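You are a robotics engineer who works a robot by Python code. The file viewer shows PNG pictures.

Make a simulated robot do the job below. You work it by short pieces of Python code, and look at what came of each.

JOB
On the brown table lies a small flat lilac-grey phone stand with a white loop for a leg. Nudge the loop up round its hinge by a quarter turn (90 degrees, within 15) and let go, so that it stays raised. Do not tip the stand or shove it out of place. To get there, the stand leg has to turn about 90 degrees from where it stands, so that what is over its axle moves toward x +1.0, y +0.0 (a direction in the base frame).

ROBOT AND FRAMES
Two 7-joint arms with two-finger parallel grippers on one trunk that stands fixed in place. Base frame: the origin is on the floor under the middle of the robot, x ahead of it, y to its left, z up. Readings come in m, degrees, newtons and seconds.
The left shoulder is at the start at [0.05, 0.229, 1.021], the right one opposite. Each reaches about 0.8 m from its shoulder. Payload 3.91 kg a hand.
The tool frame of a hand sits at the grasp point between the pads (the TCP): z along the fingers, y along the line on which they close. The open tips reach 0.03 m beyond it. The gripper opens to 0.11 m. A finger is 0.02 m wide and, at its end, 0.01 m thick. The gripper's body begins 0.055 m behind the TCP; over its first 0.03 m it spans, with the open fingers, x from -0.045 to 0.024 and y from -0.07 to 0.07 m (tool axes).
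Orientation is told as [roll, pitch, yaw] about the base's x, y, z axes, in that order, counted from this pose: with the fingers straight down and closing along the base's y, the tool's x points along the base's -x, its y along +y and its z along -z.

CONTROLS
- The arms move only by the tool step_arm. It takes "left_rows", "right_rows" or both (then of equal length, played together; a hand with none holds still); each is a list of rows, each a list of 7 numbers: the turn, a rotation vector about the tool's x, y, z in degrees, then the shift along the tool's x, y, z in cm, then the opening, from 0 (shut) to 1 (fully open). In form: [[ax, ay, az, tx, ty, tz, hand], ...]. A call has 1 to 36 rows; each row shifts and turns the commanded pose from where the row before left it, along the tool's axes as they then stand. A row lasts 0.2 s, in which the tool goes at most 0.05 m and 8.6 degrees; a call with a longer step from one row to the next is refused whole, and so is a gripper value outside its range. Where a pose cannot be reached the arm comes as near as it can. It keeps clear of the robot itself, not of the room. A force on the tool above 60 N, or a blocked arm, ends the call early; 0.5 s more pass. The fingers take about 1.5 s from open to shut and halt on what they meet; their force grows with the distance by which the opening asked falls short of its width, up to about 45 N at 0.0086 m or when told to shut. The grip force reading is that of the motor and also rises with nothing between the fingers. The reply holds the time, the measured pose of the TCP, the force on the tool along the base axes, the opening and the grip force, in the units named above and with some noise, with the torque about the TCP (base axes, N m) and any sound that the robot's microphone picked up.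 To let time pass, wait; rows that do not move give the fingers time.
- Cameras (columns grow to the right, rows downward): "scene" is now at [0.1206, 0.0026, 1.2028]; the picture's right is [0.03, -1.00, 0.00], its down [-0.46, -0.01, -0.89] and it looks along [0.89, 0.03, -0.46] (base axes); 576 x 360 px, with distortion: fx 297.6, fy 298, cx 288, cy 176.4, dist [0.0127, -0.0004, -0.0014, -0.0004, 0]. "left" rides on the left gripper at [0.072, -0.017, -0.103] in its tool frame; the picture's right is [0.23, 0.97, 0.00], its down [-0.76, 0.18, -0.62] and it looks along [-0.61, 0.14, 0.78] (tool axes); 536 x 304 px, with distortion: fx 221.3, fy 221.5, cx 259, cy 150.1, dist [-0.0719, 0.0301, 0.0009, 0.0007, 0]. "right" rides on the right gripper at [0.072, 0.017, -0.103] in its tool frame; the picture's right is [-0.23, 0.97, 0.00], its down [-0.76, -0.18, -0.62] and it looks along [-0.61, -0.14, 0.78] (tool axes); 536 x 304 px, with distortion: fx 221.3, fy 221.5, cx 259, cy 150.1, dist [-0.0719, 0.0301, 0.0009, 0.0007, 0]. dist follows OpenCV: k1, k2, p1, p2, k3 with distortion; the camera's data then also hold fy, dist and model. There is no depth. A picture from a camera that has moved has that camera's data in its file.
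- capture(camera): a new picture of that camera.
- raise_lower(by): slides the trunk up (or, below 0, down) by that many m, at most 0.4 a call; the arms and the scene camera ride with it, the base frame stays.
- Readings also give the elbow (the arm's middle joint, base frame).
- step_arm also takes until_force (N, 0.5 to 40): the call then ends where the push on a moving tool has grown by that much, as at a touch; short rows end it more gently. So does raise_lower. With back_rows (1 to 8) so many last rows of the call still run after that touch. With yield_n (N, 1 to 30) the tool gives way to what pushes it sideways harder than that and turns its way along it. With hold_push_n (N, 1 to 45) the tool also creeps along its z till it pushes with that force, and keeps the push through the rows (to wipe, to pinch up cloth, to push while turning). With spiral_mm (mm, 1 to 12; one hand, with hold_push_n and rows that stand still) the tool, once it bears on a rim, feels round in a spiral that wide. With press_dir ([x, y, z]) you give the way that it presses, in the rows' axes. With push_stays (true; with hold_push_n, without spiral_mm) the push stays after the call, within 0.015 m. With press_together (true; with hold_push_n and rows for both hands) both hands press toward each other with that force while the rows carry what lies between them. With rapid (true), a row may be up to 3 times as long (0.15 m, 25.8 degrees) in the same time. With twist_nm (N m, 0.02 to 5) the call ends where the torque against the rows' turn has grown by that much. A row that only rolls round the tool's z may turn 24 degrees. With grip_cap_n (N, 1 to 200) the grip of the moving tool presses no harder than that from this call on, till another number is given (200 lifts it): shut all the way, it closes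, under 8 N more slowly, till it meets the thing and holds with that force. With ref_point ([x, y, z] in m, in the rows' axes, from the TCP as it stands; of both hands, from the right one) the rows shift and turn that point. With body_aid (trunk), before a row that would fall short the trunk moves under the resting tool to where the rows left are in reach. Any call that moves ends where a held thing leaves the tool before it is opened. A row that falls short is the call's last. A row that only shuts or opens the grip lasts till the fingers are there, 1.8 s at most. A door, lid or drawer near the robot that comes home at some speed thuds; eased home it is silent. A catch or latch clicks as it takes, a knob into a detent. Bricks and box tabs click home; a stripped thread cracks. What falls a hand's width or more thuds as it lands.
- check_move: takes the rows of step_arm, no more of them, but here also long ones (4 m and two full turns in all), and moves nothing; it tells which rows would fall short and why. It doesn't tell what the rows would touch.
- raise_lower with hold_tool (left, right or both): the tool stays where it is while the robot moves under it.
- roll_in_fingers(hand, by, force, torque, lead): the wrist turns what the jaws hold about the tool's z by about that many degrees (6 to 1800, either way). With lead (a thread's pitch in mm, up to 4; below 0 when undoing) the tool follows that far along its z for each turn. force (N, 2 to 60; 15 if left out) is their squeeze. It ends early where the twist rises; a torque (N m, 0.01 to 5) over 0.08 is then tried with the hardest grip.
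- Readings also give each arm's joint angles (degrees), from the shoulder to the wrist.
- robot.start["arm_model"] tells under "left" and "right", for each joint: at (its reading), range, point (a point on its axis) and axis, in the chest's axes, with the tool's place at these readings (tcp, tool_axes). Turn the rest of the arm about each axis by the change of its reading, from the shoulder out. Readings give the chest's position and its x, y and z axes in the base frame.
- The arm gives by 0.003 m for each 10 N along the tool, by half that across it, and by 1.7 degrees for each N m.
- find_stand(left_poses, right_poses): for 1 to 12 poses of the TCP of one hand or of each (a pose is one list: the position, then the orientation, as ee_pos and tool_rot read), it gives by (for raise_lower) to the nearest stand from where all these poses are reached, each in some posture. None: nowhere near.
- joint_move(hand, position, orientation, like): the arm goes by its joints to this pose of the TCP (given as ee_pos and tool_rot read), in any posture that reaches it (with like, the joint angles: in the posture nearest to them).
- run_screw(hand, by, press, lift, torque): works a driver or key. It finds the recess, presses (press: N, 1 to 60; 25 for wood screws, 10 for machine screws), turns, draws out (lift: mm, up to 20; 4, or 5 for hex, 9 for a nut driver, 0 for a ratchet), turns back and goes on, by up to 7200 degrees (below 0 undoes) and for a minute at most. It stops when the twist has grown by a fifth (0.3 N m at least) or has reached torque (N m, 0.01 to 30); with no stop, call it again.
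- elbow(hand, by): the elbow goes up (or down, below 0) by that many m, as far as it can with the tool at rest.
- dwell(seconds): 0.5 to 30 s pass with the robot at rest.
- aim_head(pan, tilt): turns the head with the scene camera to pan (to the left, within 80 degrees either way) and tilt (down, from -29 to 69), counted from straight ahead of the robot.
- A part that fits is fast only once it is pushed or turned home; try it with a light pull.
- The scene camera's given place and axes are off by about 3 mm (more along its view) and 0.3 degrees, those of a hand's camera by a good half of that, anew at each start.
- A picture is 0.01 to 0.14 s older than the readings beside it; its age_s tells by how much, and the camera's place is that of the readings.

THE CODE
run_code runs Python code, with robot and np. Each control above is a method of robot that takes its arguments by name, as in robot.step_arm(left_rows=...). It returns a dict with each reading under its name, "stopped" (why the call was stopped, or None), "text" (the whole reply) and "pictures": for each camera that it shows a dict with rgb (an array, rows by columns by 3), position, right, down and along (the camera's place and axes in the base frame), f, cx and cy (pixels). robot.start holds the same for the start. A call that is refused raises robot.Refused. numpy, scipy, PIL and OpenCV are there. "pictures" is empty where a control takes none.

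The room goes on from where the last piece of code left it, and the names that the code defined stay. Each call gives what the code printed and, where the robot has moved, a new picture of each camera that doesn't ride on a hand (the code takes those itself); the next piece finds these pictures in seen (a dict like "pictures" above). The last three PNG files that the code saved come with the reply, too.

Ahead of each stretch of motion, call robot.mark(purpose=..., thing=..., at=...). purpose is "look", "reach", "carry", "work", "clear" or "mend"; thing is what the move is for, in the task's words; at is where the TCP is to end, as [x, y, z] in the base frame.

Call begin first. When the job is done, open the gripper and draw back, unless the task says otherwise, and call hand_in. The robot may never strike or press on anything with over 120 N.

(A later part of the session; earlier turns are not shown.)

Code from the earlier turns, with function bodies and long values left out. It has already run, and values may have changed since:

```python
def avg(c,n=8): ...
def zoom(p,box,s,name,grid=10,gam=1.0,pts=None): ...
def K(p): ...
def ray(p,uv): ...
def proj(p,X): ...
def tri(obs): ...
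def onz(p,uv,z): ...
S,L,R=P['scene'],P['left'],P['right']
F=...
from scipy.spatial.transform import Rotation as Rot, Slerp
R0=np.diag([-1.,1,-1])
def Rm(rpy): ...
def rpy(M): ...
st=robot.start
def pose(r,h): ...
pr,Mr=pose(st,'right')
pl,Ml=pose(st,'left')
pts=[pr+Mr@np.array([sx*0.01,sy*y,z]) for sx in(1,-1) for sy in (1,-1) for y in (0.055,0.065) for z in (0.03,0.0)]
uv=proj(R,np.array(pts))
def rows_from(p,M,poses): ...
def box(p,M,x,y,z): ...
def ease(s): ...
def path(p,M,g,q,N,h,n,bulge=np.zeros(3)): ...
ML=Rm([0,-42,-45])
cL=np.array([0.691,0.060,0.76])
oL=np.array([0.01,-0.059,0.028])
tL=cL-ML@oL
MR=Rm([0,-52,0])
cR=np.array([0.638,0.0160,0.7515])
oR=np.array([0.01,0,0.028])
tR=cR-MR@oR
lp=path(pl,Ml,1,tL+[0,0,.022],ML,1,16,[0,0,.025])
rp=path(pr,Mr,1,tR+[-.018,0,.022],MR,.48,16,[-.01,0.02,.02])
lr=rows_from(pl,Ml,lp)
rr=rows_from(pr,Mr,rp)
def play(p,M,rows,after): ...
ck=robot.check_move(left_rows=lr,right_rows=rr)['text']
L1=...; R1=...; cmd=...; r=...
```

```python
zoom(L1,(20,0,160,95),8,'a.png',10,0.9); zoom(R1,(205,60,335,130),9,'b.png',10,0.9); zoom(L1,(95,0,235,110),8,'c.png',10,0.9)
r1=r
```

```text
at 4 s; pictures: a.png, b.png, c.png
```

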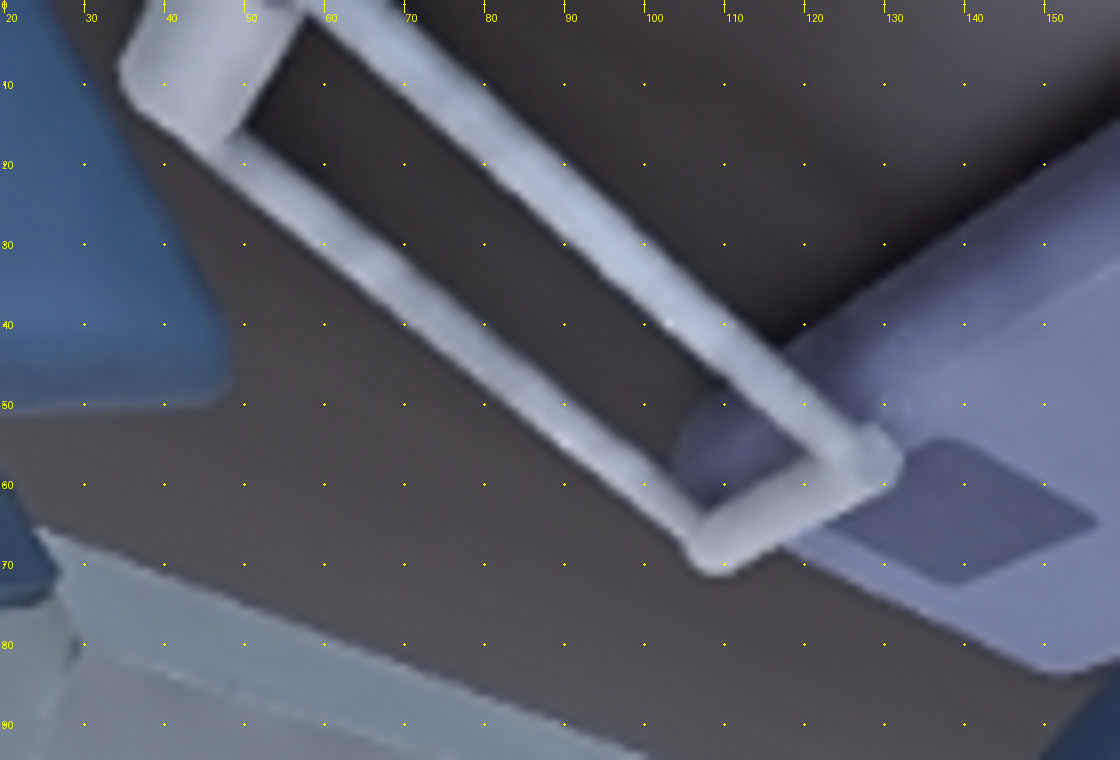

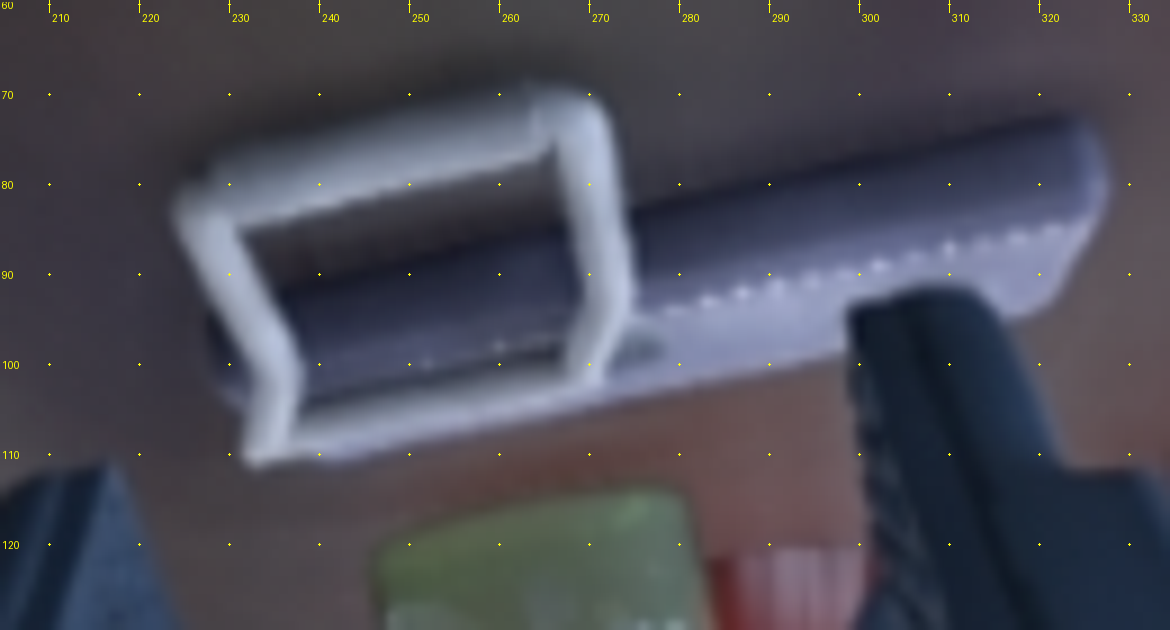

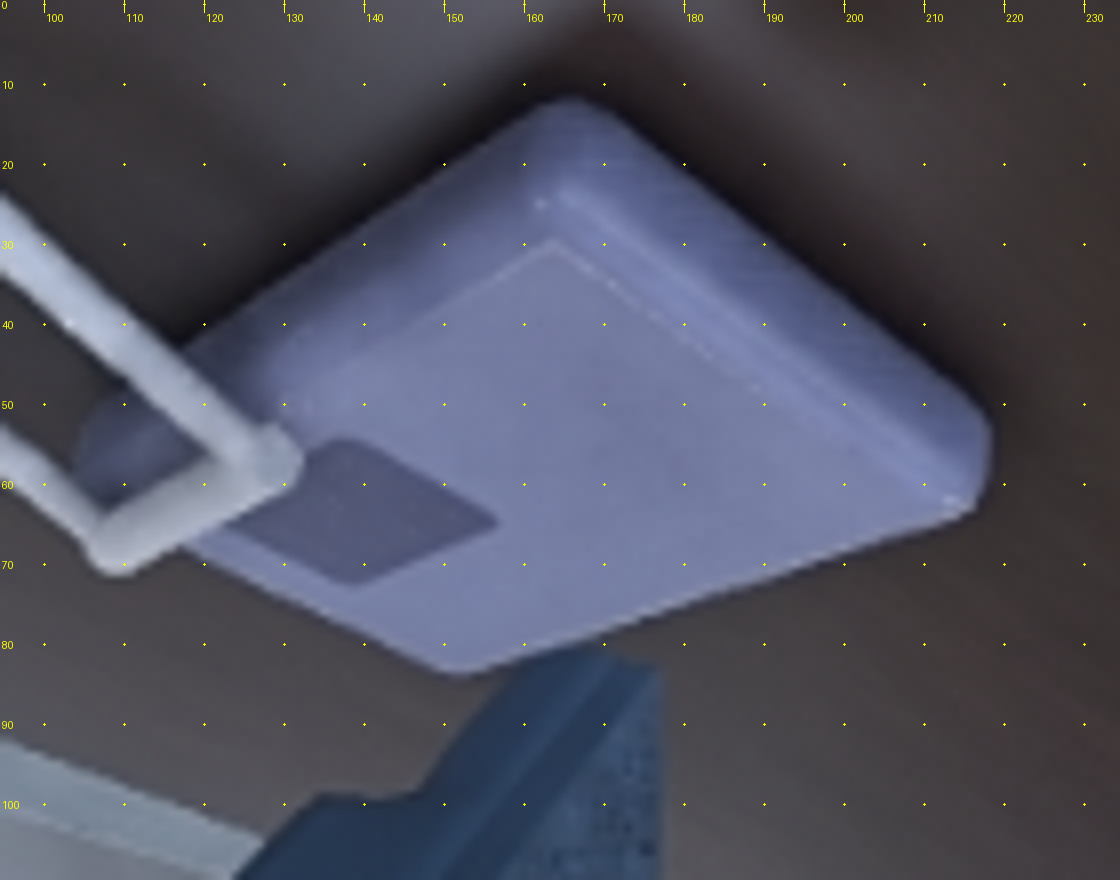

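```python
from scipy.optimize import least_squares
for p,n in [(S,'s'),(L,'l'),(L1,'l'),(R,'r'),(R1,'r')]: p['n']=n
G={k:list(v) for k,v in F.items()}
G['tip-']+=[(R1,(227.3,82.5)),(L1,(39.5,11))]; G['tip+']+=[(R1,(269,72.5))]
G['bend-']+=[(R1,(235.5,100.5))]; G['bend+']+=[(R1,(272.3,93))]
G['h-']+=[(R1,(234.3,108.7)),(L1,(108.8,67.5))]; G['h+']+=[(R1,(269.3,101.2)),(L1,(126.5,57))]
G['dark far-']+=[(L1,(138.7,72.7))]; G['dark far+']+=[(L1,(157,64.7))]
G['far-']+=[(L1,(151.5,84.3))]; G['far+']+=[(L1,(215,63.5))]
G['flat near+']=[(L1,(163.7,29.5)),(R1,(324.3,84.5))]
G['blob']=[(S,(234.6,201.8)),(R,(512.7,169.3)),(L1,(398,106.5)),(R1,(373,92))]
G['speck']=[(S,(106.7,240.5)),(L,(386.8,152.2))]
pr1,Mr1=pose(r1,'right'); pl1,Ml1=pose(r1,'left')
FO=[(R,pr,Mr,1,.055,(344.3,84)),(R,pr,Mr,-1,.055,(344.5,110.5)),(R,pr,Mr,1,-.055,(177.5,119.5)),(R,pr,Mr,-1,-.055,(189.3,141)),
(L,pl,Ml,1,-.055,(177.3,83)),(L,pl,Ml,-1,-.055,(177.3,109.5)),(L,pl,Ml,1,.055,(341,118)),(L,pl,Ml,-1,.055,(329.5,140)),
(R1,pr1,Mr1,1,.0262,(298.7,93.2)),(R1,pr1,Mr1,1,-.0262,(216.7,111))]
def corr(p,x):
    e=x[{'s':0,'l':6,'r':12}[p['n']]:][:6]; A=np.c_[p['right'],p['down'],p['along']]; B=A@Rot.from_rotvec(e[3:]).as_matrix()
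    q=dict(p); q['position']=p['position']+A@e[:3]; q['right'],q['down'],q['along']=B.T; return q
keys=list(G)
def res(x):
    o=[x[0:3]/.003,x[3:6]/.005,x[6:9]/.002,x[9:12]/.004,x[12:15]/.002,x[15:18]/.004,(x[18:21]-[.01,0,.03])/[.001,.001,.003]]
    for i,k in enumerate(keys):
        for p,uv in G[k]: o.append((proj(corr(p,x),x[21+3*i:24+3*i])[0]-uv)/(0.8 if p is L1 or p is R1 else .5))
    for p,t,M,sx,y,uv in FO: o.append((proj(corr(p,x),t+M@[sx*x[18],y+np.sign(y)*x[19],x[20]])[0]-uv)/1.0)
    return np.concatenate(o)
x0=np.r_[np.zeros(18),.01,0,.03,np.concatenate([tri(G[k])[0] for k in keys])]
sol=least_squares(res,x0,loss='soft_l1',x_scale=.001); X=sol.x
print(X[:18].reshape(3,6),X[18:21],np.sqrt(np.mean(sol.fun**2)))
W={k:X[21+3*i:24+3*i] for i,k in enumerate(keys)}
for k in keys: print(k,W[k],tri(G[k])[0])
print(sol.fun[-20:])
for p,t,M in [(R,pr,Mr),(R1,pr1,Mr1),(L,pl,Ml),(L1,pl1,Ml1)]: print(M.T@(p['position']-t),M.T@p['along'])
```

```text
[[ 0.0015  0.0009  0.0004 -0.0014  0.0039 -0.    ]
 [-0.0002  0.      0.0004  0.0065 -0.0014  0.0005]
 [-0.0015 -0.0013  0.0017  0.0045 -0.0016  0.0016]] [0.0096 0.0014 0.0314] 0.6029254863411412
tip- [ 0.6292 -0.0019  0.7526] [0.6306 0.0003 0.7543]
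tip+ [0.6299 0.028  0.7526] [0.6306 0.0304 0.7545]
h- [ 0.6719 -0.0088  0.763 ] [ 0.6724 -0.0065  0.7653]
h+ [0.6719 0.023  0.763 ] [0.6725 0.0255 0.7651]
bend- [ 0.6564 -0.0037  0.7599] [ 0.6571 -0.0014  0.7622]
bend+ [0.6561 0.0271 0.7609] [0.6576 0.03   0.7624]
far+ [0.7076 0.0728 0.7587] [0.7075 0.0756 0.7614]
far- [ 0.708  -0.0119  0.7583] [ 0.7085 -0.0088  0.7605]
near+ [0.6686 0.0721 0.7582] [0.6716 0.0769 0.7588]
dark far- [ 0.6905 -0.0003  0.7587] [0.691  0.0028 0.7608]
dark far+ [0.6898 0.03   0.7593] [0.6901 0.0333 0.7614]
flat near+ [0.6708 0.0702 0.7592] [0.6706 0.072  0.7612]
blob [0.8299 0.1691 0.7481] [0.8303 0.1716 0.7503]
speck [0.6588 0.437  0.7453] [0.6638 0.4449 0.742 ]
[-1.5142  0.532  -1.4196  0.5913  0.2131  0.9362 -0.2051  1.0513 -0.0939
 -0.3287 -0.4087 -0.3103  0.313  -0.1538  0.5271 -0.3772  0.1834 -0.3754
  0.2253 -0.4113]
[ 0.0727  0.0187 -0.104 ] [-0.6065 -0.1423  0.7822]
[ 0.0717  0.0182 -0.1031] [-0.607  -0.1447  0.7814]
[ 0.0722 -0.017  -0.104 ] [-0.6068  0.1404  0.7823]
[ 0.0742 -0.0186 -0.1042] [-0.6079  0.1409  0.7815]
at 4 s; pictures: none, as the robot has not moved
```

```python
oR=np.array([X[18],0,X[20]]); oL=np.array([X[18],-0.060,X[20]])
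def A_(p): return np.c_[p['right'],p['down'],p['along']]
kR=A_(R1).T@(pr1+Mr1@oR-R1['position']); kL=A_(L).T@(pl+Ml@oL-L['position'])
cornR=lambda p:p['position']+A_(p)@kR
cornL=lambda p:p['position']+A_(p)@kL
print(cornR(R1),cornL(L1))
dR=np.array([0.638,0.0127,0.7502])-cornR(R1); dL=np.array([0.690,0.057,0.7625])-cornL(L1)
def rel(h,d,g,n,bulge=(0,0,0)):
    p,M,g0=cmd[h]; ps=path(p,M,g0,p+np.array(d),M,g,n,bulge); cmd[h]=ps[-1]; return rows_from(p,M,ps)
lr=rel('left',dL,1,6); rr=rel('right',dR,.42,6,(0.002,-.0007,.002))
robot.mark(purpose='reach',thing='white loop of the phone stand',at=[float(x) for x in cmd['right'][0]])
r=robot.step_arm(left_rows=lr,right_rows=rr); print(r['text'])
def look(n=4):
    a=avg('left',n);b=avg('right',n);a['n']='l';b['n']='r'
    zoom(a,(0,0,240,170),5,'a.png',10,0.8); zoom(b,(180,70,370,190),6,'b.png',10,0.8)
    print('corners',cornR(b),cornL(a)); return a,b
L2,R2=look()
```

```text
[0.6233 0.0171 0.7723] [0.6903 0.0558 0.7778]
time: 5.1
left_ee_pos: [0.7228, 0.1095, 0.7952]
left_tool_rot: [0.1, -41.9, -44.9]
left_wrist_force: [-0.2, -0.9, 0.4]
left_ft_torque: [-0.01, -0.01, 0.0]
left_finger_gap: 0.1097
left_gripper_force: 0.0
left_joint angles: [73.0, 13.4, -61.3, 37.6, 81.4, -53.9, -31.9]
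left_elbow: [0.3449, 0.284, 0.941]
right_ee_pos: [0.6206, 0.0118, 0.7772]
right_tool_rot: [0.1, -51.9, 0.1]
right_wrist_force: [0.0, -0.7, 1.5]
right_ft_torque: [0.01, -0.01, 0.0]
right_finger_gap: 0.0477
right_gripper_force: 0.0
right_joint angles: [76.8, 9.1, -94.9, 77.4, -154.0, 68.1, -94.9]
right_elbow: [0.3509, -0.2581, 0.9465]
left joints allow a turn about the tool's z of: [140.0, -200.0]
right joints allow a turn about the tool's z of: [270.0, -110.0]
trunk travel left (down, up): [-0.241, 0.262]
chest position: [0.0013, 0.0004, 1.0213]
chest axes: [[1.0, 0.0, 0.0], [0.0, 1.0, 0.0001], [0.0, -0.0001, 1.0]]
head pan, tilt: [1.7, 27.5]
corners [0.6393 0.0115 0.7487] [0.69   0.0574 0.765 ]
at 5 s; pictures: scene, a.png, b.png
```

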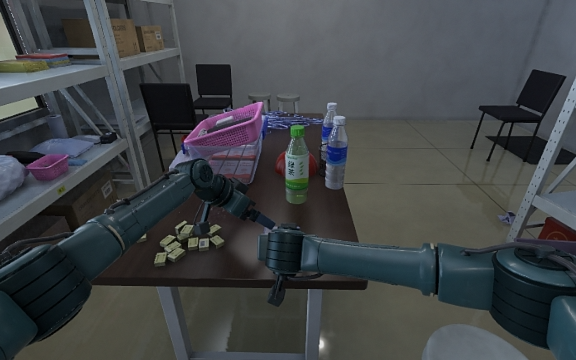

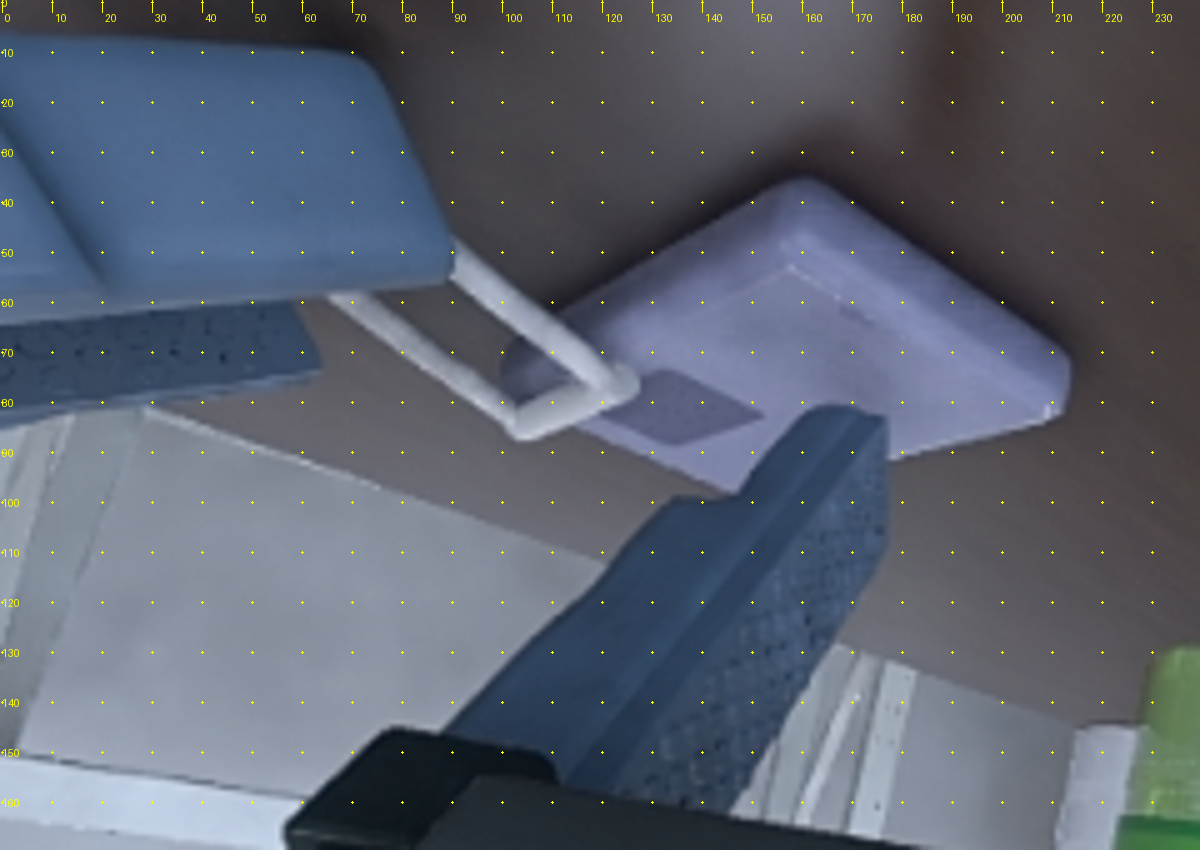

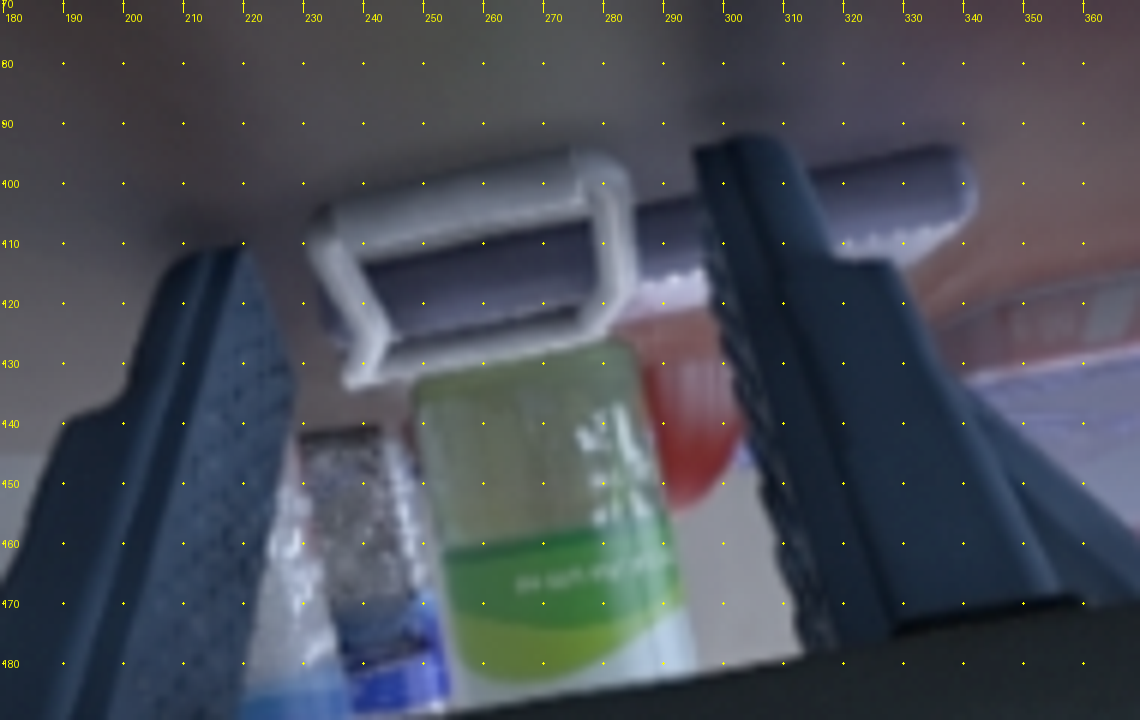

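```python
def fixcam(p,obs):
    q=corr(p,X)
    def f(t):
        z=dict(q); z['position']=q['position']+t
        return np.concatenate([proj(z,W[k])[0]-uv for k,uv in obs.items()]+[t/.002])
    s=least_squares(f,np.zeros(3),x_scale=.001); q['position']=q['position']+s.x; print('shift',s.x,'res',s.fun.round(1)); return q
l2=fixcam(L2,{'h-':(104.5,84),'h+':(121.5,76),'dark far-':(134.5,88.7),'dark far+':(152.5,82.5),'flat near+':(158,52.3)})
r2=fixcam(R2,{'tip-':(234.3,107.7),'tip+':(280.3,98),'h-':(239.5,131.5),'h+':(277.5,123.7),'bend-':(241.5,124),'bend+':(282,116)})
def ony(p,uv,y):
    o,d=ray(p,uv); return o+d*(y-o[1])/d[1]
print('pad top corner -y',*tri([(l2,(63.5,73)),(r2,(228.7,134.5))]))
c=tri([(l2,(63.5,73)),(r2,(228.7,134.5))])[0]; print('lower corner',c+MR[:,0]*0.0192)
for uv in [(219.5,110.3),(295.5,94)]:
    o,d=ray(r2,uv); print(o+d*(0.638-o[0])/d[0])
print('left corner',l2['position']+A_(L2)@kL)
```

```text
shift [-0.0008 -0.0001 -0.0003] res [-0.4  0.4  0.1  0.4  0.  -0.5  0.1 -0.6  0.1  0.2 -0.4 -0.  -0.2]
shift [-0.0013  0.0012  0.0015] res [-1.7  0.1 -0.1 -0.2  0.8 -0.5  1.2 -0.4 -0.   0.2  0.6  1.1 -0.7  0.6
  0.8]
pad top corner -y [ 0.6482 -0.0124  0.7661] [[-0.2, 0.5], [0.0, -0.6]]
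lower corner [ 0.6364 -0.0124  0.751 ]
[ 0.638  -0.0131  0.7504]
[0.638  0.038  0.7505]
left corner [0.6894 0.0569 0.7646]
at 5 s; pictures: none, as the robot has not moved
```

```python
p,M,g=cmd['right']; q=p+np.array([.0015,0,-.0012])
rr=rows_from(p,M,[(q,M,.38),(q,M,0)]); cmd['right']=(q,M,0)
robot.mark(purpose='reach',thing='white loop of the phone stand',at=[float(x) for x in q])
r=robot.step_arm(right_rows=rr,grip_cap_n=3)
def brief(r): print(r['stopped'],{k:r[k] for k in r if k.endswith(('ee_pos','force','gap','torque','time'))})
brief(r)
if 0.028<r['right_finger_gap']<0.039:
    p,M,g=cmd['left']
    lr=rows_from(p,M,[(p+np.array([0,0,-z/1000]),M,1) for z in (2,4,5,6,7,8,9,10)])
    robot.mark(purpose='work',thing='phone stand (steady its base)',at=[float(x) for x in p+[0,0,-.007]])
    r=robot.step_arm(left_rows=lr,until_force=5); print(r['text'])
L3,R3=look()
```

```text
None {'time': 6.6, 'left_ee_pos': [0.7231, 0.1098, 0.7937], 'left_wrist_force': [-0.5, -0.6, -0.2], 'left_ft_torque': [0.04, -0.02, -0.04], 'left_finger_gap': 0.1097, 'left_gripper_force': 0.0, 'right_ee_pos': [0.6215, 0.0117, 0.777], 'right_wrist_force': [1.1, -0.7, 1.0], 'right_ft_torque': [-0.04, 0.0, 0.01], 'right_finger_gap': 0.033, 'right_gripper_force': 6.0}
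time: 8.9
left_ee_pos: [0.7246, 0.1088, 0.7903]
left_tool_rot: [-0.4, -42.3, -44.6]
left_wrist_force: [0.6, -0.1, 1.2]
left_ft_torque: [-0.01, 0.01, 0.03]
left_finger_gap: 0.1097
left_gripper_force: 0.0
left_joint angles: [72.4, 13.2, -60.8, 37.0, 81.5, -53.2, -32.7]
left_elbow: [0.3455, 0.2851, 0.9355]
right_ee_pos: [0.6213, 0.0119, 0.777]
right_tool_rot: [0.0, -51.9, -0.2]
right_wrist_force: [0.0, 0.4, -0.1]
right_ft_torque: [0.0, 0.03, -0.02]
right_finger_gap: 0.033
right_gripper_force: 5.1
right_joint angles: [76.8, 8.8, -95.0, 76.9, -153.9, 68.2, -94.8]
right_elbow: [0.3514, -0.2595, 0.9473]
left joints allow a turn about the tool's z of: [140.0, -200.0]
trunk travel left (down, up): [-0.241, 0.262]
chest position: [0.0012, 0.0005, 1.0212]
chest axes: [[1.0, 0.0, 0.0001], [0.0, 1.0, 0.0], [-0.0001, 0.0, 1.0]]
head pan, tilt: [1.7, 27.5]
stopped in row 8 (left hand): the force on the tool changed by as much as was asked; the commanded pose now lies on the row's line, as far along as the tool got
corners [0.6403 0.0117 0.7472] [0.6906 0.0584 0.7591]
at 9 s; pictures: scene, a.png, b.png
```

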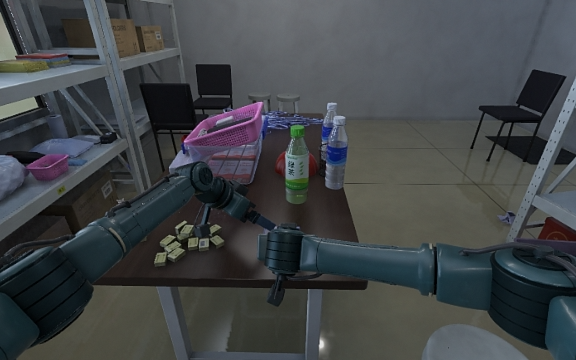

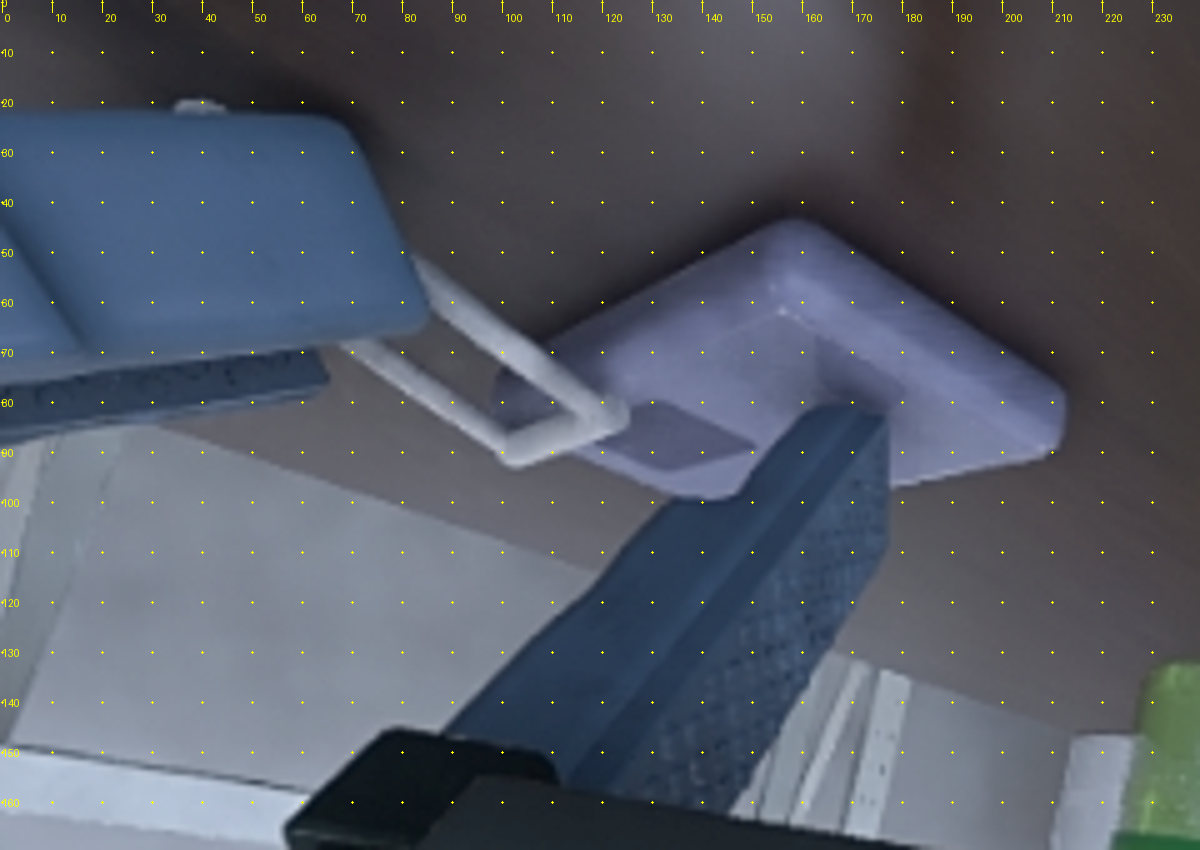

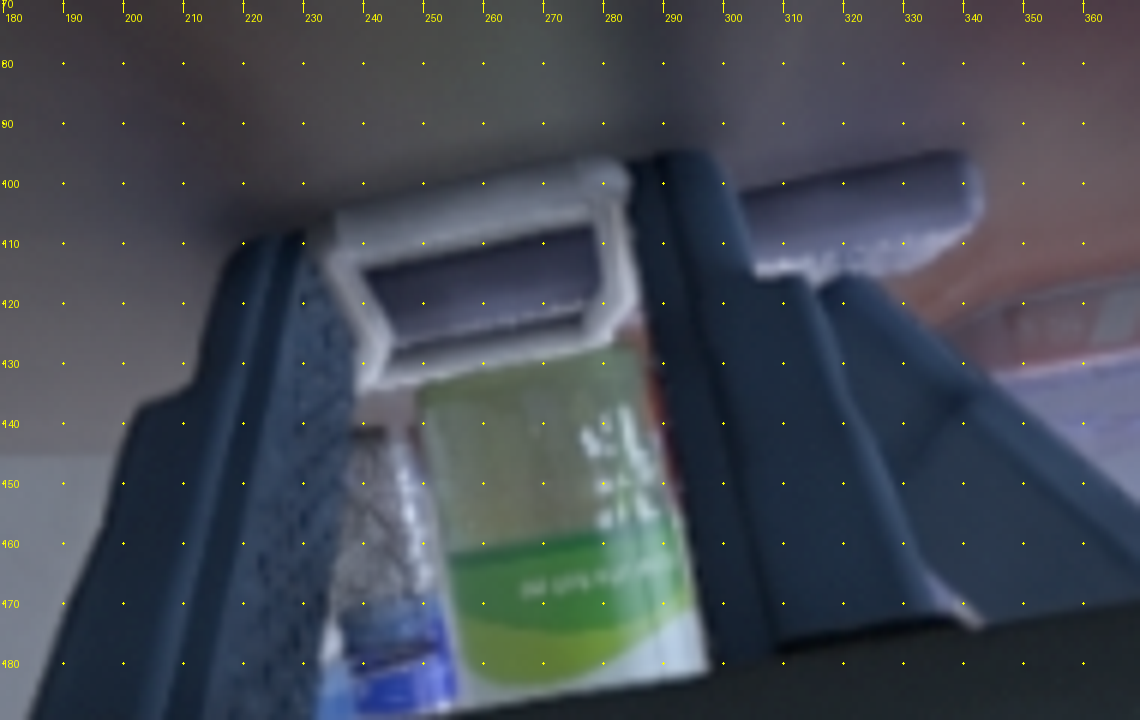

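```python
Hh=np.array([0.6719,0,0.763]); v0=np.array([0.6382,0,0.7551])-Hh
p0=cmd['right'][0].copy()
def arc(a): return p0+Rot.from_euler('y',a,degrees=True).apply(v0)-v0
pL=np.array(r['left_ee_pos'])
lr=rows_from(pL,ML,[(pL+[0,0,-.002],ML,1),(pL+[0,0,-.003],ML,1)]); cmd['left']=(pL+[0,0,-.003],ML,1)
robot.mark(purpose='work',thing='phone stand (steady its base)',at=[float(x) for x in pL])
r=robot.step_arm(left_rows=lr); brief(r)
if 4<r['left_wrist_force'][2]<25:
    angs=[3,9,17,25,33,40,45]
    rr=rows_from(p0,MR,[(arc(a),MR,0) for a in angs]); cmd['right']=(arc(45),MR,0)
    robot.mark(purpose='work',thing='white loop (stand leg)',at=[float(x) for x in arc(45)])
    r=robot.step_arm(right_rows=rr); print(r['text'])
L4,R4=look()
```

```text
None {'time': 9.5, 'left_ee_pos': [0.7247, 0.1087, 0.7901], 'left_wrist_force': [-0.2, 0.9, 5.5], 'left_ft_torque': [-0.27, 0.17, -0.04], 'left_finger_gap': 0.1097, 'left_gripper_force': 0.1, 'right_ee_pos': [0.6214, 0.0118, 0.7771], 'right_wrist_force': [0.1, -0.6, -0.8], 'right_ft_torque': [-0.02, 0.0, 0.0], 'right_finger_gap': 0.033, 'right_gripper_force': 5.3}
time: 11.2
left_ee_pos: [0.7247, 0.1085, 0.7902]
left_tool_rot: [-0.7, -42.3, -44.2]
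left_wrist_force: [0.3, -0.1, 6.5]
left_ft_torque: [-0.24, 0.2, 0.0]
left_finger_gap: 0.1096
left_gripper_force: 0.1
left_joint angles: [72.5, 13.0, -60.7, 36.5, 81.7, -53.3, -32.9]
left_elbow: [0.3471, 0.2797, 0.9394]
right_ee_pos: [0.6259, 0.0117, 0.8045]
right_tool_rot: [0.1, -51.8, -0.4]
right_wrist_force: [0.9, -0.2, -2.5]
right_ft_torque: [0.02, 0.02, -0.04]
right_finger_gap: 0.033
right_gripper_force: 5.2
right_joint angles: [79.4, 9.2, -93.6, 77.7, -151.1, 69.5, -96.8]
right_elbow: [0.356, -0.2582, 0.9617]
right joints allow a turn about the tool's z of: [280.0, -110.0]
trunk travel left (down, up): [-0.241, 0.262]
chest position: [0.001, 0.0005, 1.0213]
chest axes: [[1.0, 0.0, 0.0005], [0.0, 1.0, 0.0], [-0.0005, 0.0, 1.0]]
head pan, tilt: [1.7, 27.5]
corners [0.6436 0.0107 0.7749] [0.6907 0.058  0.7592]
at 11 s; pictures: scene, a.png, b.png
```

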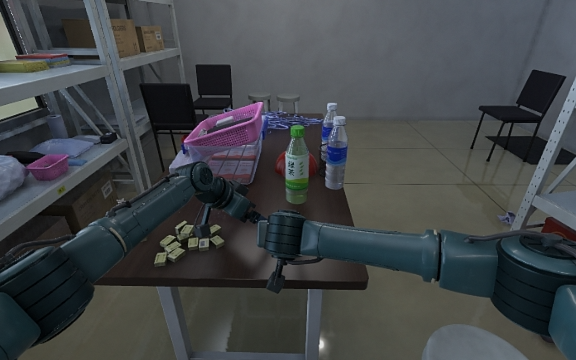

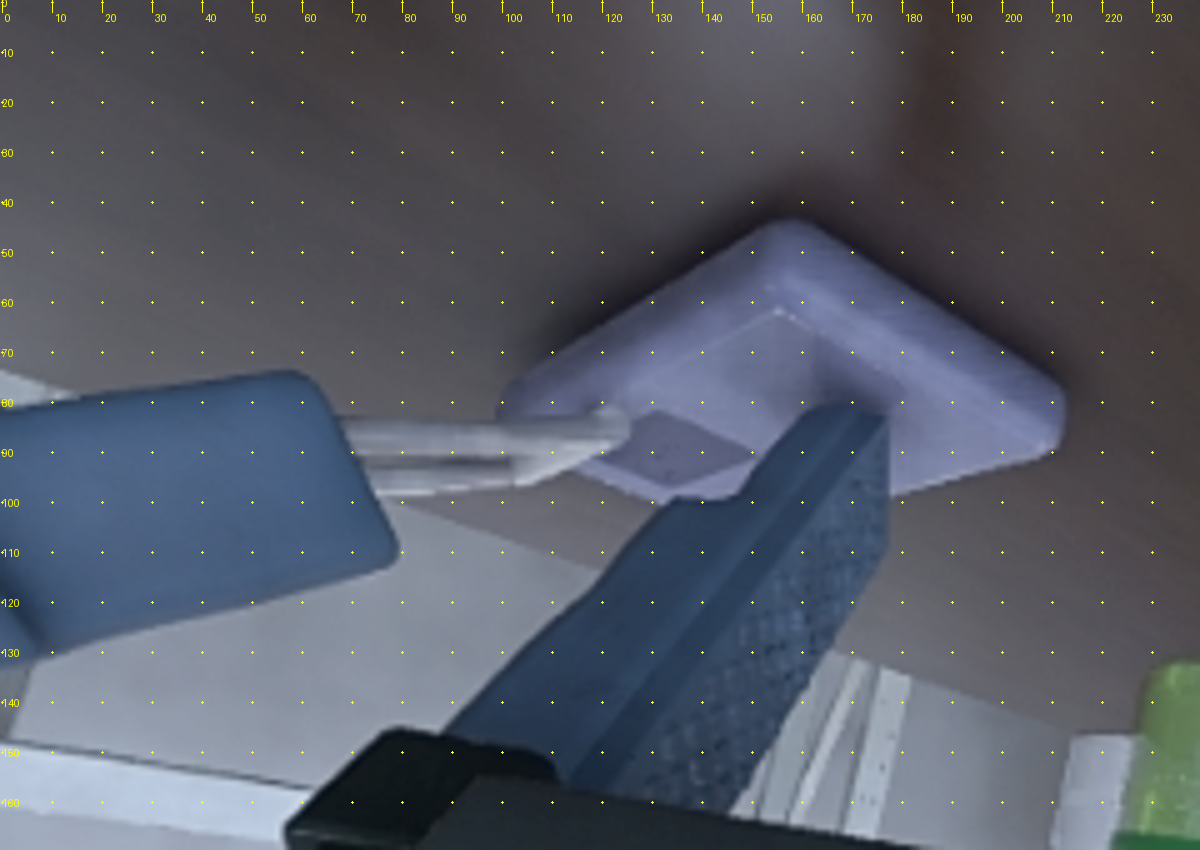

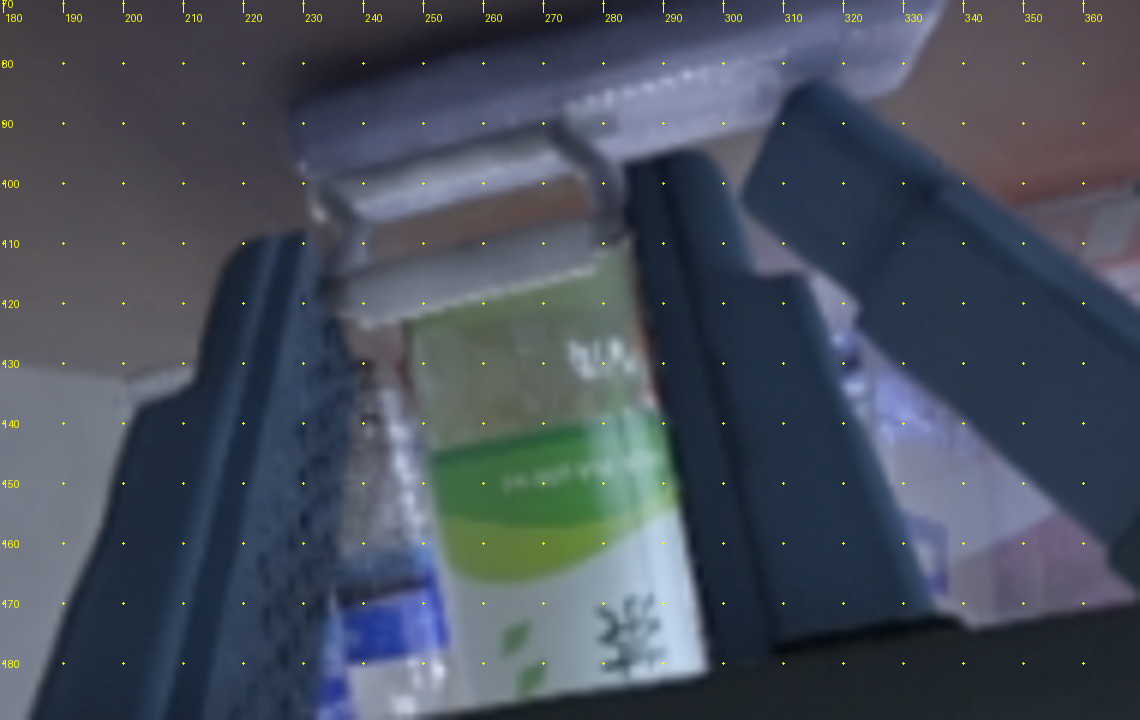

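```python
def turned(k,a): return Hh+Rot.from_euler('y',a,degrees=True).apply(W[k]-Hh)
l4=fixcam(L4,{'flat near+':(155.5,61),'far+':(209.7,90.3)})
r4=fixcam(R4,{'flat near+':(330.5,74.5)})
for a in (35,40,45,50):
    print(a,proj(r4,(turned('tip-',a)+turned('tip+',a))/2),proj(l4,[turned('bend+',a),turned('bend-',a)]).ravel())
print(proj(l4,[W['h+'],W['h-'],W['dark far-']]).ravel(),proj(r4,[W['h+'],W['h-']]).ravel())
a=ony(l4,(119,85.5),W['h+'][1]); b=ony(l4,(85,86.8),W['bend+'][1]); print(a,b,np.degrees(np.arctan2(b[2]-a[2],a[0]-b[0])))
l3=fixcam(L3,{'flat near+':(156,61),'far+':(209.7,90)})
a=ony(l3,(119,83),W['h+'][1]); b=ony(l3,(90,59.5),W['bend+'][1]); print(a,b,np.degrees(np.arctan2(b[2]-a[2],a[0]-b[0])))
```

```text
shift [-0.0013 -0.0012 -0.0001] res [-0.   0.2 -0.3 -0.3 -0.6 -0.6 -0. ]
shift [-0.001   0.0037 -0.0006] res [ 0.6 -0.2 -0.5  1.9 -0.3]
35 [[252.9384 105.9053]] [94.1901 82.1723 78.7253 88.1551]
40 [[254.4141 111.9409]] [94.8738 84.53   79.2184 90.2037]
45 [[255.8955 117.686 ]] [95.7753 86.8553 79.9159 92.2345]
50 [[257.3614 123.0698]] [96.8841 89.126  80.8093 94.2283]
[119.1649  83.0102 101.802   89.9103 132.6071  93.525 ] [270.6995  92.806  231.8879 101.5776]
[0.6723 0.023  0.7646] [0.6542 0.0271 0.7751] 30.11342112718037
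shift [-0.0014 -0.0012  0.0003] res [-0.1  0.2 -0.1 -0.3 -0.7 -0.6  0.2]
[0.6716 0.023  0.7631] [0.652  0.0271 0.7584] -13.563462671364988
at 11 s; pictures: none, as the robot has not moved
```

```python
angs=[49,56,64,72,80,87,92]
rr=rows_from(arc(45),MR,[(arc(a),MR,0) for a in angs]); cmd['right']=(arc(92),MR,0)
p=cmd['left'][0]
lp=[(p+[0,0,-min(.001*(i+1),.0018)],ML,1) for i in range(len(angs))]; lr=rows_from(p,ML,lp); cmd['left']=lp[-1]
ck=robot.check_move(left_rows=lr,right_rows=rr)['text']; print(ck)
robot.mark(purpose='work',thing='white loop (stand leg)',at=[float(x) for x in arc(92)])
r=robot.step_arm(left_rows=lr,right_rows=rr,grip_cap_n=2); print(r['text'])
L5,R5=look()
zoom(R5,(180,45,370,165),6,'b.png',10,0.8)
```

```text
every row is in reach
time: 12.9
left_ee_pos: [0.7234, 0.1103, 0.7878]
left_tool_rot: [-0.6, -42.3, -44.2]
left_wrist_force: [0.3, 1.1, 5.9]
left_ft_torque: [-0.31, 0.15, 0.02]
left_finger_gap: 0.1096
left_gripper_force: 0.1
left_joint angles: [72.4, 13.0, -60.6, 36.4, 81.7, -53.2, -33.0]
left_elbow: [0.3446, 0.2858, 0.9371]
right_ee_pos: [0.6466, 0.0122, 0.8179]
right_tool_rot: [0.1, -51.7, -0.5]
right_wrist_force: [-1.0, -2.0, 0.0]
right_ft_torque: [0.0, 0.06, 0.0]
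right_finger_gap: 0.033
right_gripper_force: 4.3
right_joint angles: [81.0, 7.5, -92.5, 72.1, -148.3, 67.0, -100.5]
right_elbow: [0.3544, -0.248, 0.971]
left joints allow a turn about the tool's z of: [140.0, -200.0]
right joints allow a turn about the tool's z of: [280.0, -100.0]
trunk travel left (down, up): [-0.241, 0.262]
chest position: [0.0008, 0.0004, 1.0213]
chest axes: [[1.0, 0.0, 0.0007], [0.0, 1.0, 0.0001], [-0.0007, -0.0001, 1.0]]
head pan, tilt: [1.7, 27.5]
corners [0.6645 0.0118 0.7894] [0.6919 0.0572 0.7589]
at 13 s; pictures: scene, a.png, b.png
```

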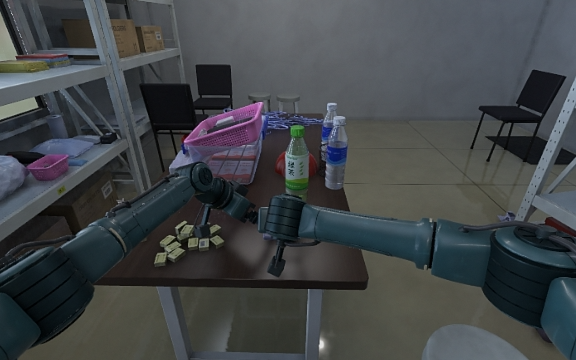

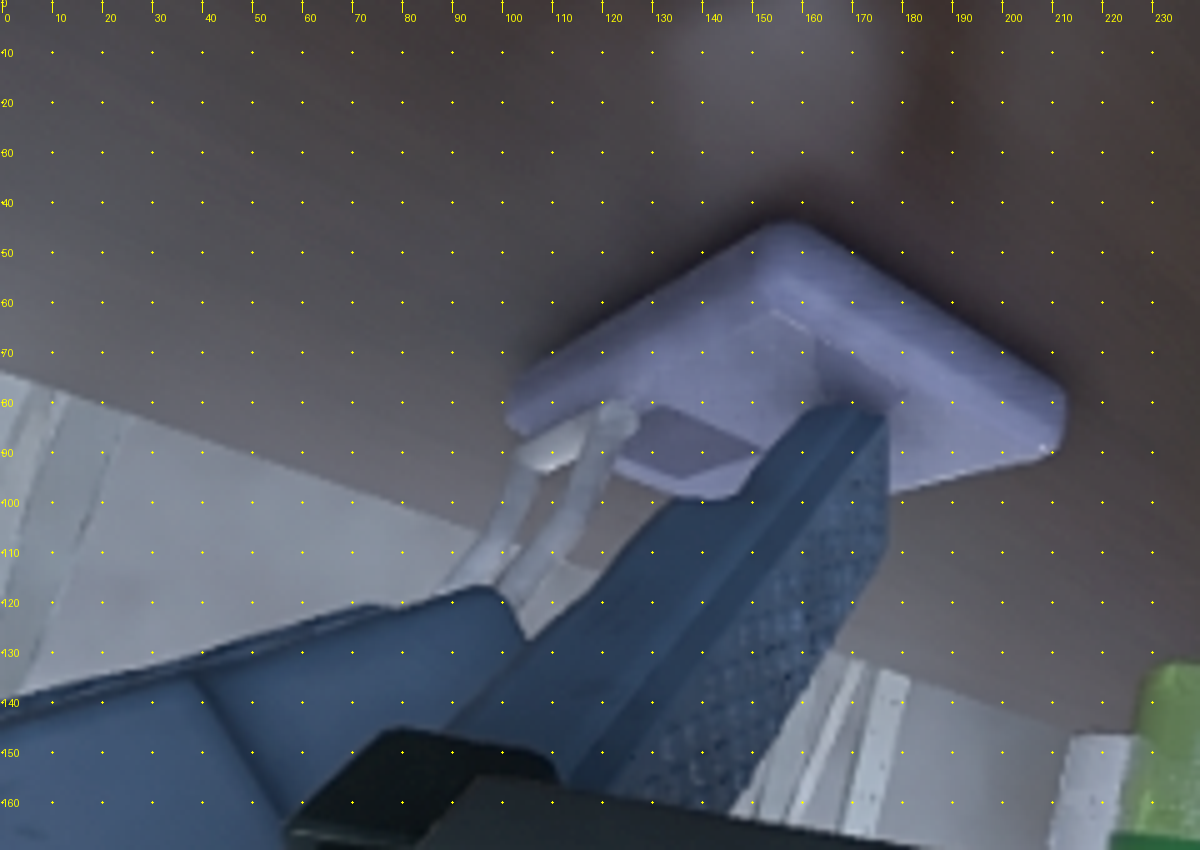

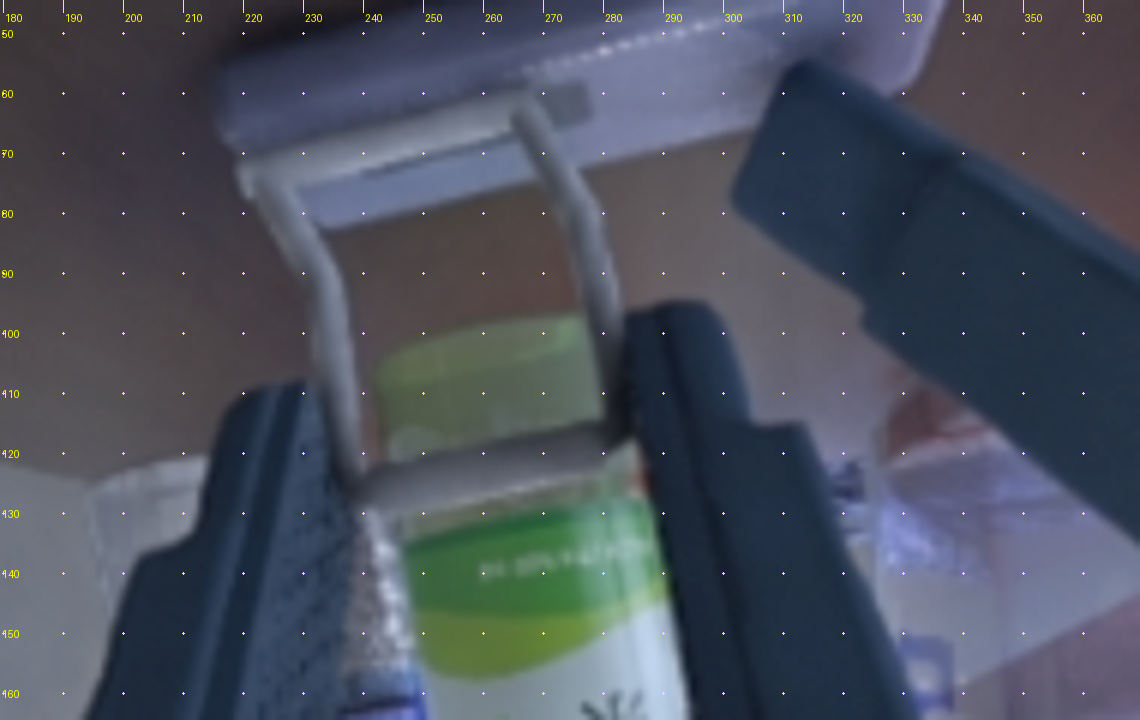

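```python
def fitstate(views,a0=90):
    C=np.array([0.69,0.03,0.75])
    def pt(k,x):
        q=turned(k,x[0]*1000) if k[:3] in('tip','ben') else W[k]
        return C+Rot.from_euler('z',x[3]).apply(q-C)+[x[1],x[2],0]
    def f(x):
        o=[x[4:]/.0012]
        for i,(p,obs) in enumerate(views):
            q=corr(p,X); q['position']=q['position']+x[4+3*i:7+3*i]
            o+=[(proj(q,pt(k,x))[0]-uv)/.7 for k,uv in obs.items()]
        return np.concatenate(o)
    s=least_squares(f,np.r_[a0/1000,np.zeros(3+3*len(views))],x_scale=.001,loss='soft_l1')
    print('turn %.1f deg, stand shift'%(s.x[0]*1000),s.x[1:3],'yaw %.1f'%np.degrees(s.x[3]),'rms',np.sqrt(np.mean(s.fun**2))); print(s.fun.round(1))
fitstate([(L5,{'flat near+':(154.5,61),'far+':(209.5,90.3),'h+':(121.5,84),'h-':(105,91),'dark far-':(135.5,95),'dark far+':(152,89.5),'bend+':(113.5,104),'bend-':(100,106.5)}),
(R5,{'h-':(223.5,74.5),'h+':(267,62.5),'bend-':(233,91),'bend+':(276,79.5),'tip-':(238.5,127),'tip+':(282.5,117.5),'dark far+':(278.3,64.3)})])
```

```text
turn 89.0 deg, stand shift [ 0.0037 -0.0003] yaw 2.1 rms 1.1552071568150115
[-0.3  0.1  0.5  0.3 -0.1  1.7  0.1  0.7  0.  -1.1 -0.1  0.2  1.   0.6
  0.3 -0.5  0.5 -0.7 -0.5 -0.4 -4.3  2.   0.6 -1.4 -1.  -0.1 -0.2  0.5
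 -0.3  3.2  0.6  0.7  1.1 -0.6 -0.8 -0.3]
at 13 s; pictures: none, as the robot has not moved
```

```python
p=cmd['right'][0]; end=p+np.array([-.10,-.12,.085])
robot.mark(purpose='clear',thing='white loop and phone stand',at=[float(x) for x in end])
r=robot.step_arm(right_rows=[[0,0,0,0,0,0,.46]]); brief(r)
if r['right_finger_gap']>0.045:
    n=11; z=MR[:,2]; B=[p,p-.05*z,p-.11*z,end]; rp=[]
    for i in range(1,n+1):
        s=ease(i/n); rp.append(((1-s)**3*B[0]+3*s*(1-s)**2*B[1]+3*s*s*(1-s)*B[2]+s**3*B[3],MR,.46+.54*max(0,(i-4)/(n-4))))
    rr=rows_from(p,MR,rp); cmd['right']=rp[-1]
    lr=rel('left',(-.06,.07,.09),1,n,(.012,-.01,.01))
    print(robot.check_move(left_rows=lr,right_rows=rr)['text'])
    r=robot.step_arm(left_rows=lr,right_rows=rr,grip_cap_n=200); print(r['text'])
S6=avg('scene');L6=avg('left',3);R6=avg('right',3);S6['n']='s';L6['n']='l';R6['n']='r'
zoom(S6,(255,205,315,255),16,'a.png',5); zoom(L6,(0,0,536,304),2,'b.png',20,0.7); zoom(R6,(0,0,536,304),2,'c.png',20,0.7)
```

```text
None {'time': 13.7, 'left_ee_pos': [0.7233, 0.1103, 0.7878], 'left_wrist_force': [0.9, 0.7, 6.0], 'left_mean force': [0.53, 0.69, 6.5], 'left_ft_torque': [-0.29, 0.18, 0.03], 'left_finger_gap': 0.1096, 'left_gripper_force': 0.1, 'right_ee_pos': [0.6468, 0.0127, 0.8178], 'right_wrist_force': [-0.3, -0.8, -0.3], 'right_mean force': [0.14, -0.3, -0.23], 'right_ft_torque': [0.01, -0.04, 0.0], 'right_finger_gap': 0.0509, 'right_gripper_force': 0.0}
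every row is in reach
time: 16.4
left_ee_pos: [0.6642, 0.1803, 0.8743]
left_tool_rot: [0.0, -41.9, -44.9]
left_wrist_force: [0.4, -1.1, 0.4]
left_ft_torque: [0.01, 0.01, 0.0]
left_finger_gap: 0.1097
left_gripper_force: 0.0
left_joint angles: [73.1, 34.7, -59.7, 69.0, 81.6, -63.2, -18.3]
left_elbow: [0.3053, 0.3905, 0.9567]
right_ee_pos: [0.5501, -0.1057, 0.9047]
right_tool_rot: [0.1, -52.0, -0.3]
right_wrist_force: [-0.2, -0.3, -0.7]
right_ft_torque: [0.01, 0.03, -0.02]
right_finger_gap: 0.1099
right_gripper_force: 0.0
right_joint angles: [88.0, 35.8, -87.3, 112.9, -141.9, 81.1, -99.5]
right_elbow: [0.3106, -0.3933, 1.0139]
left joints allow a turn about the tool's z of: [150.0, -190.0]
right joints allow a turn about the tool's z of: [300.0, -110.0]
trunk travel left (down, up): [-0.241, 0.262]
chest position: [0.0013, 0.0006, 1.0212]
chest axes: [[1.0, 0.0, -0.0001], [0.0, 1.0, -0.0002], [0.0001, 0.0002, 1.0]]
head pan, tilt: [1.7, 27.5]
at 16 s; pictures: scene, a.png, b.png, c.png
```

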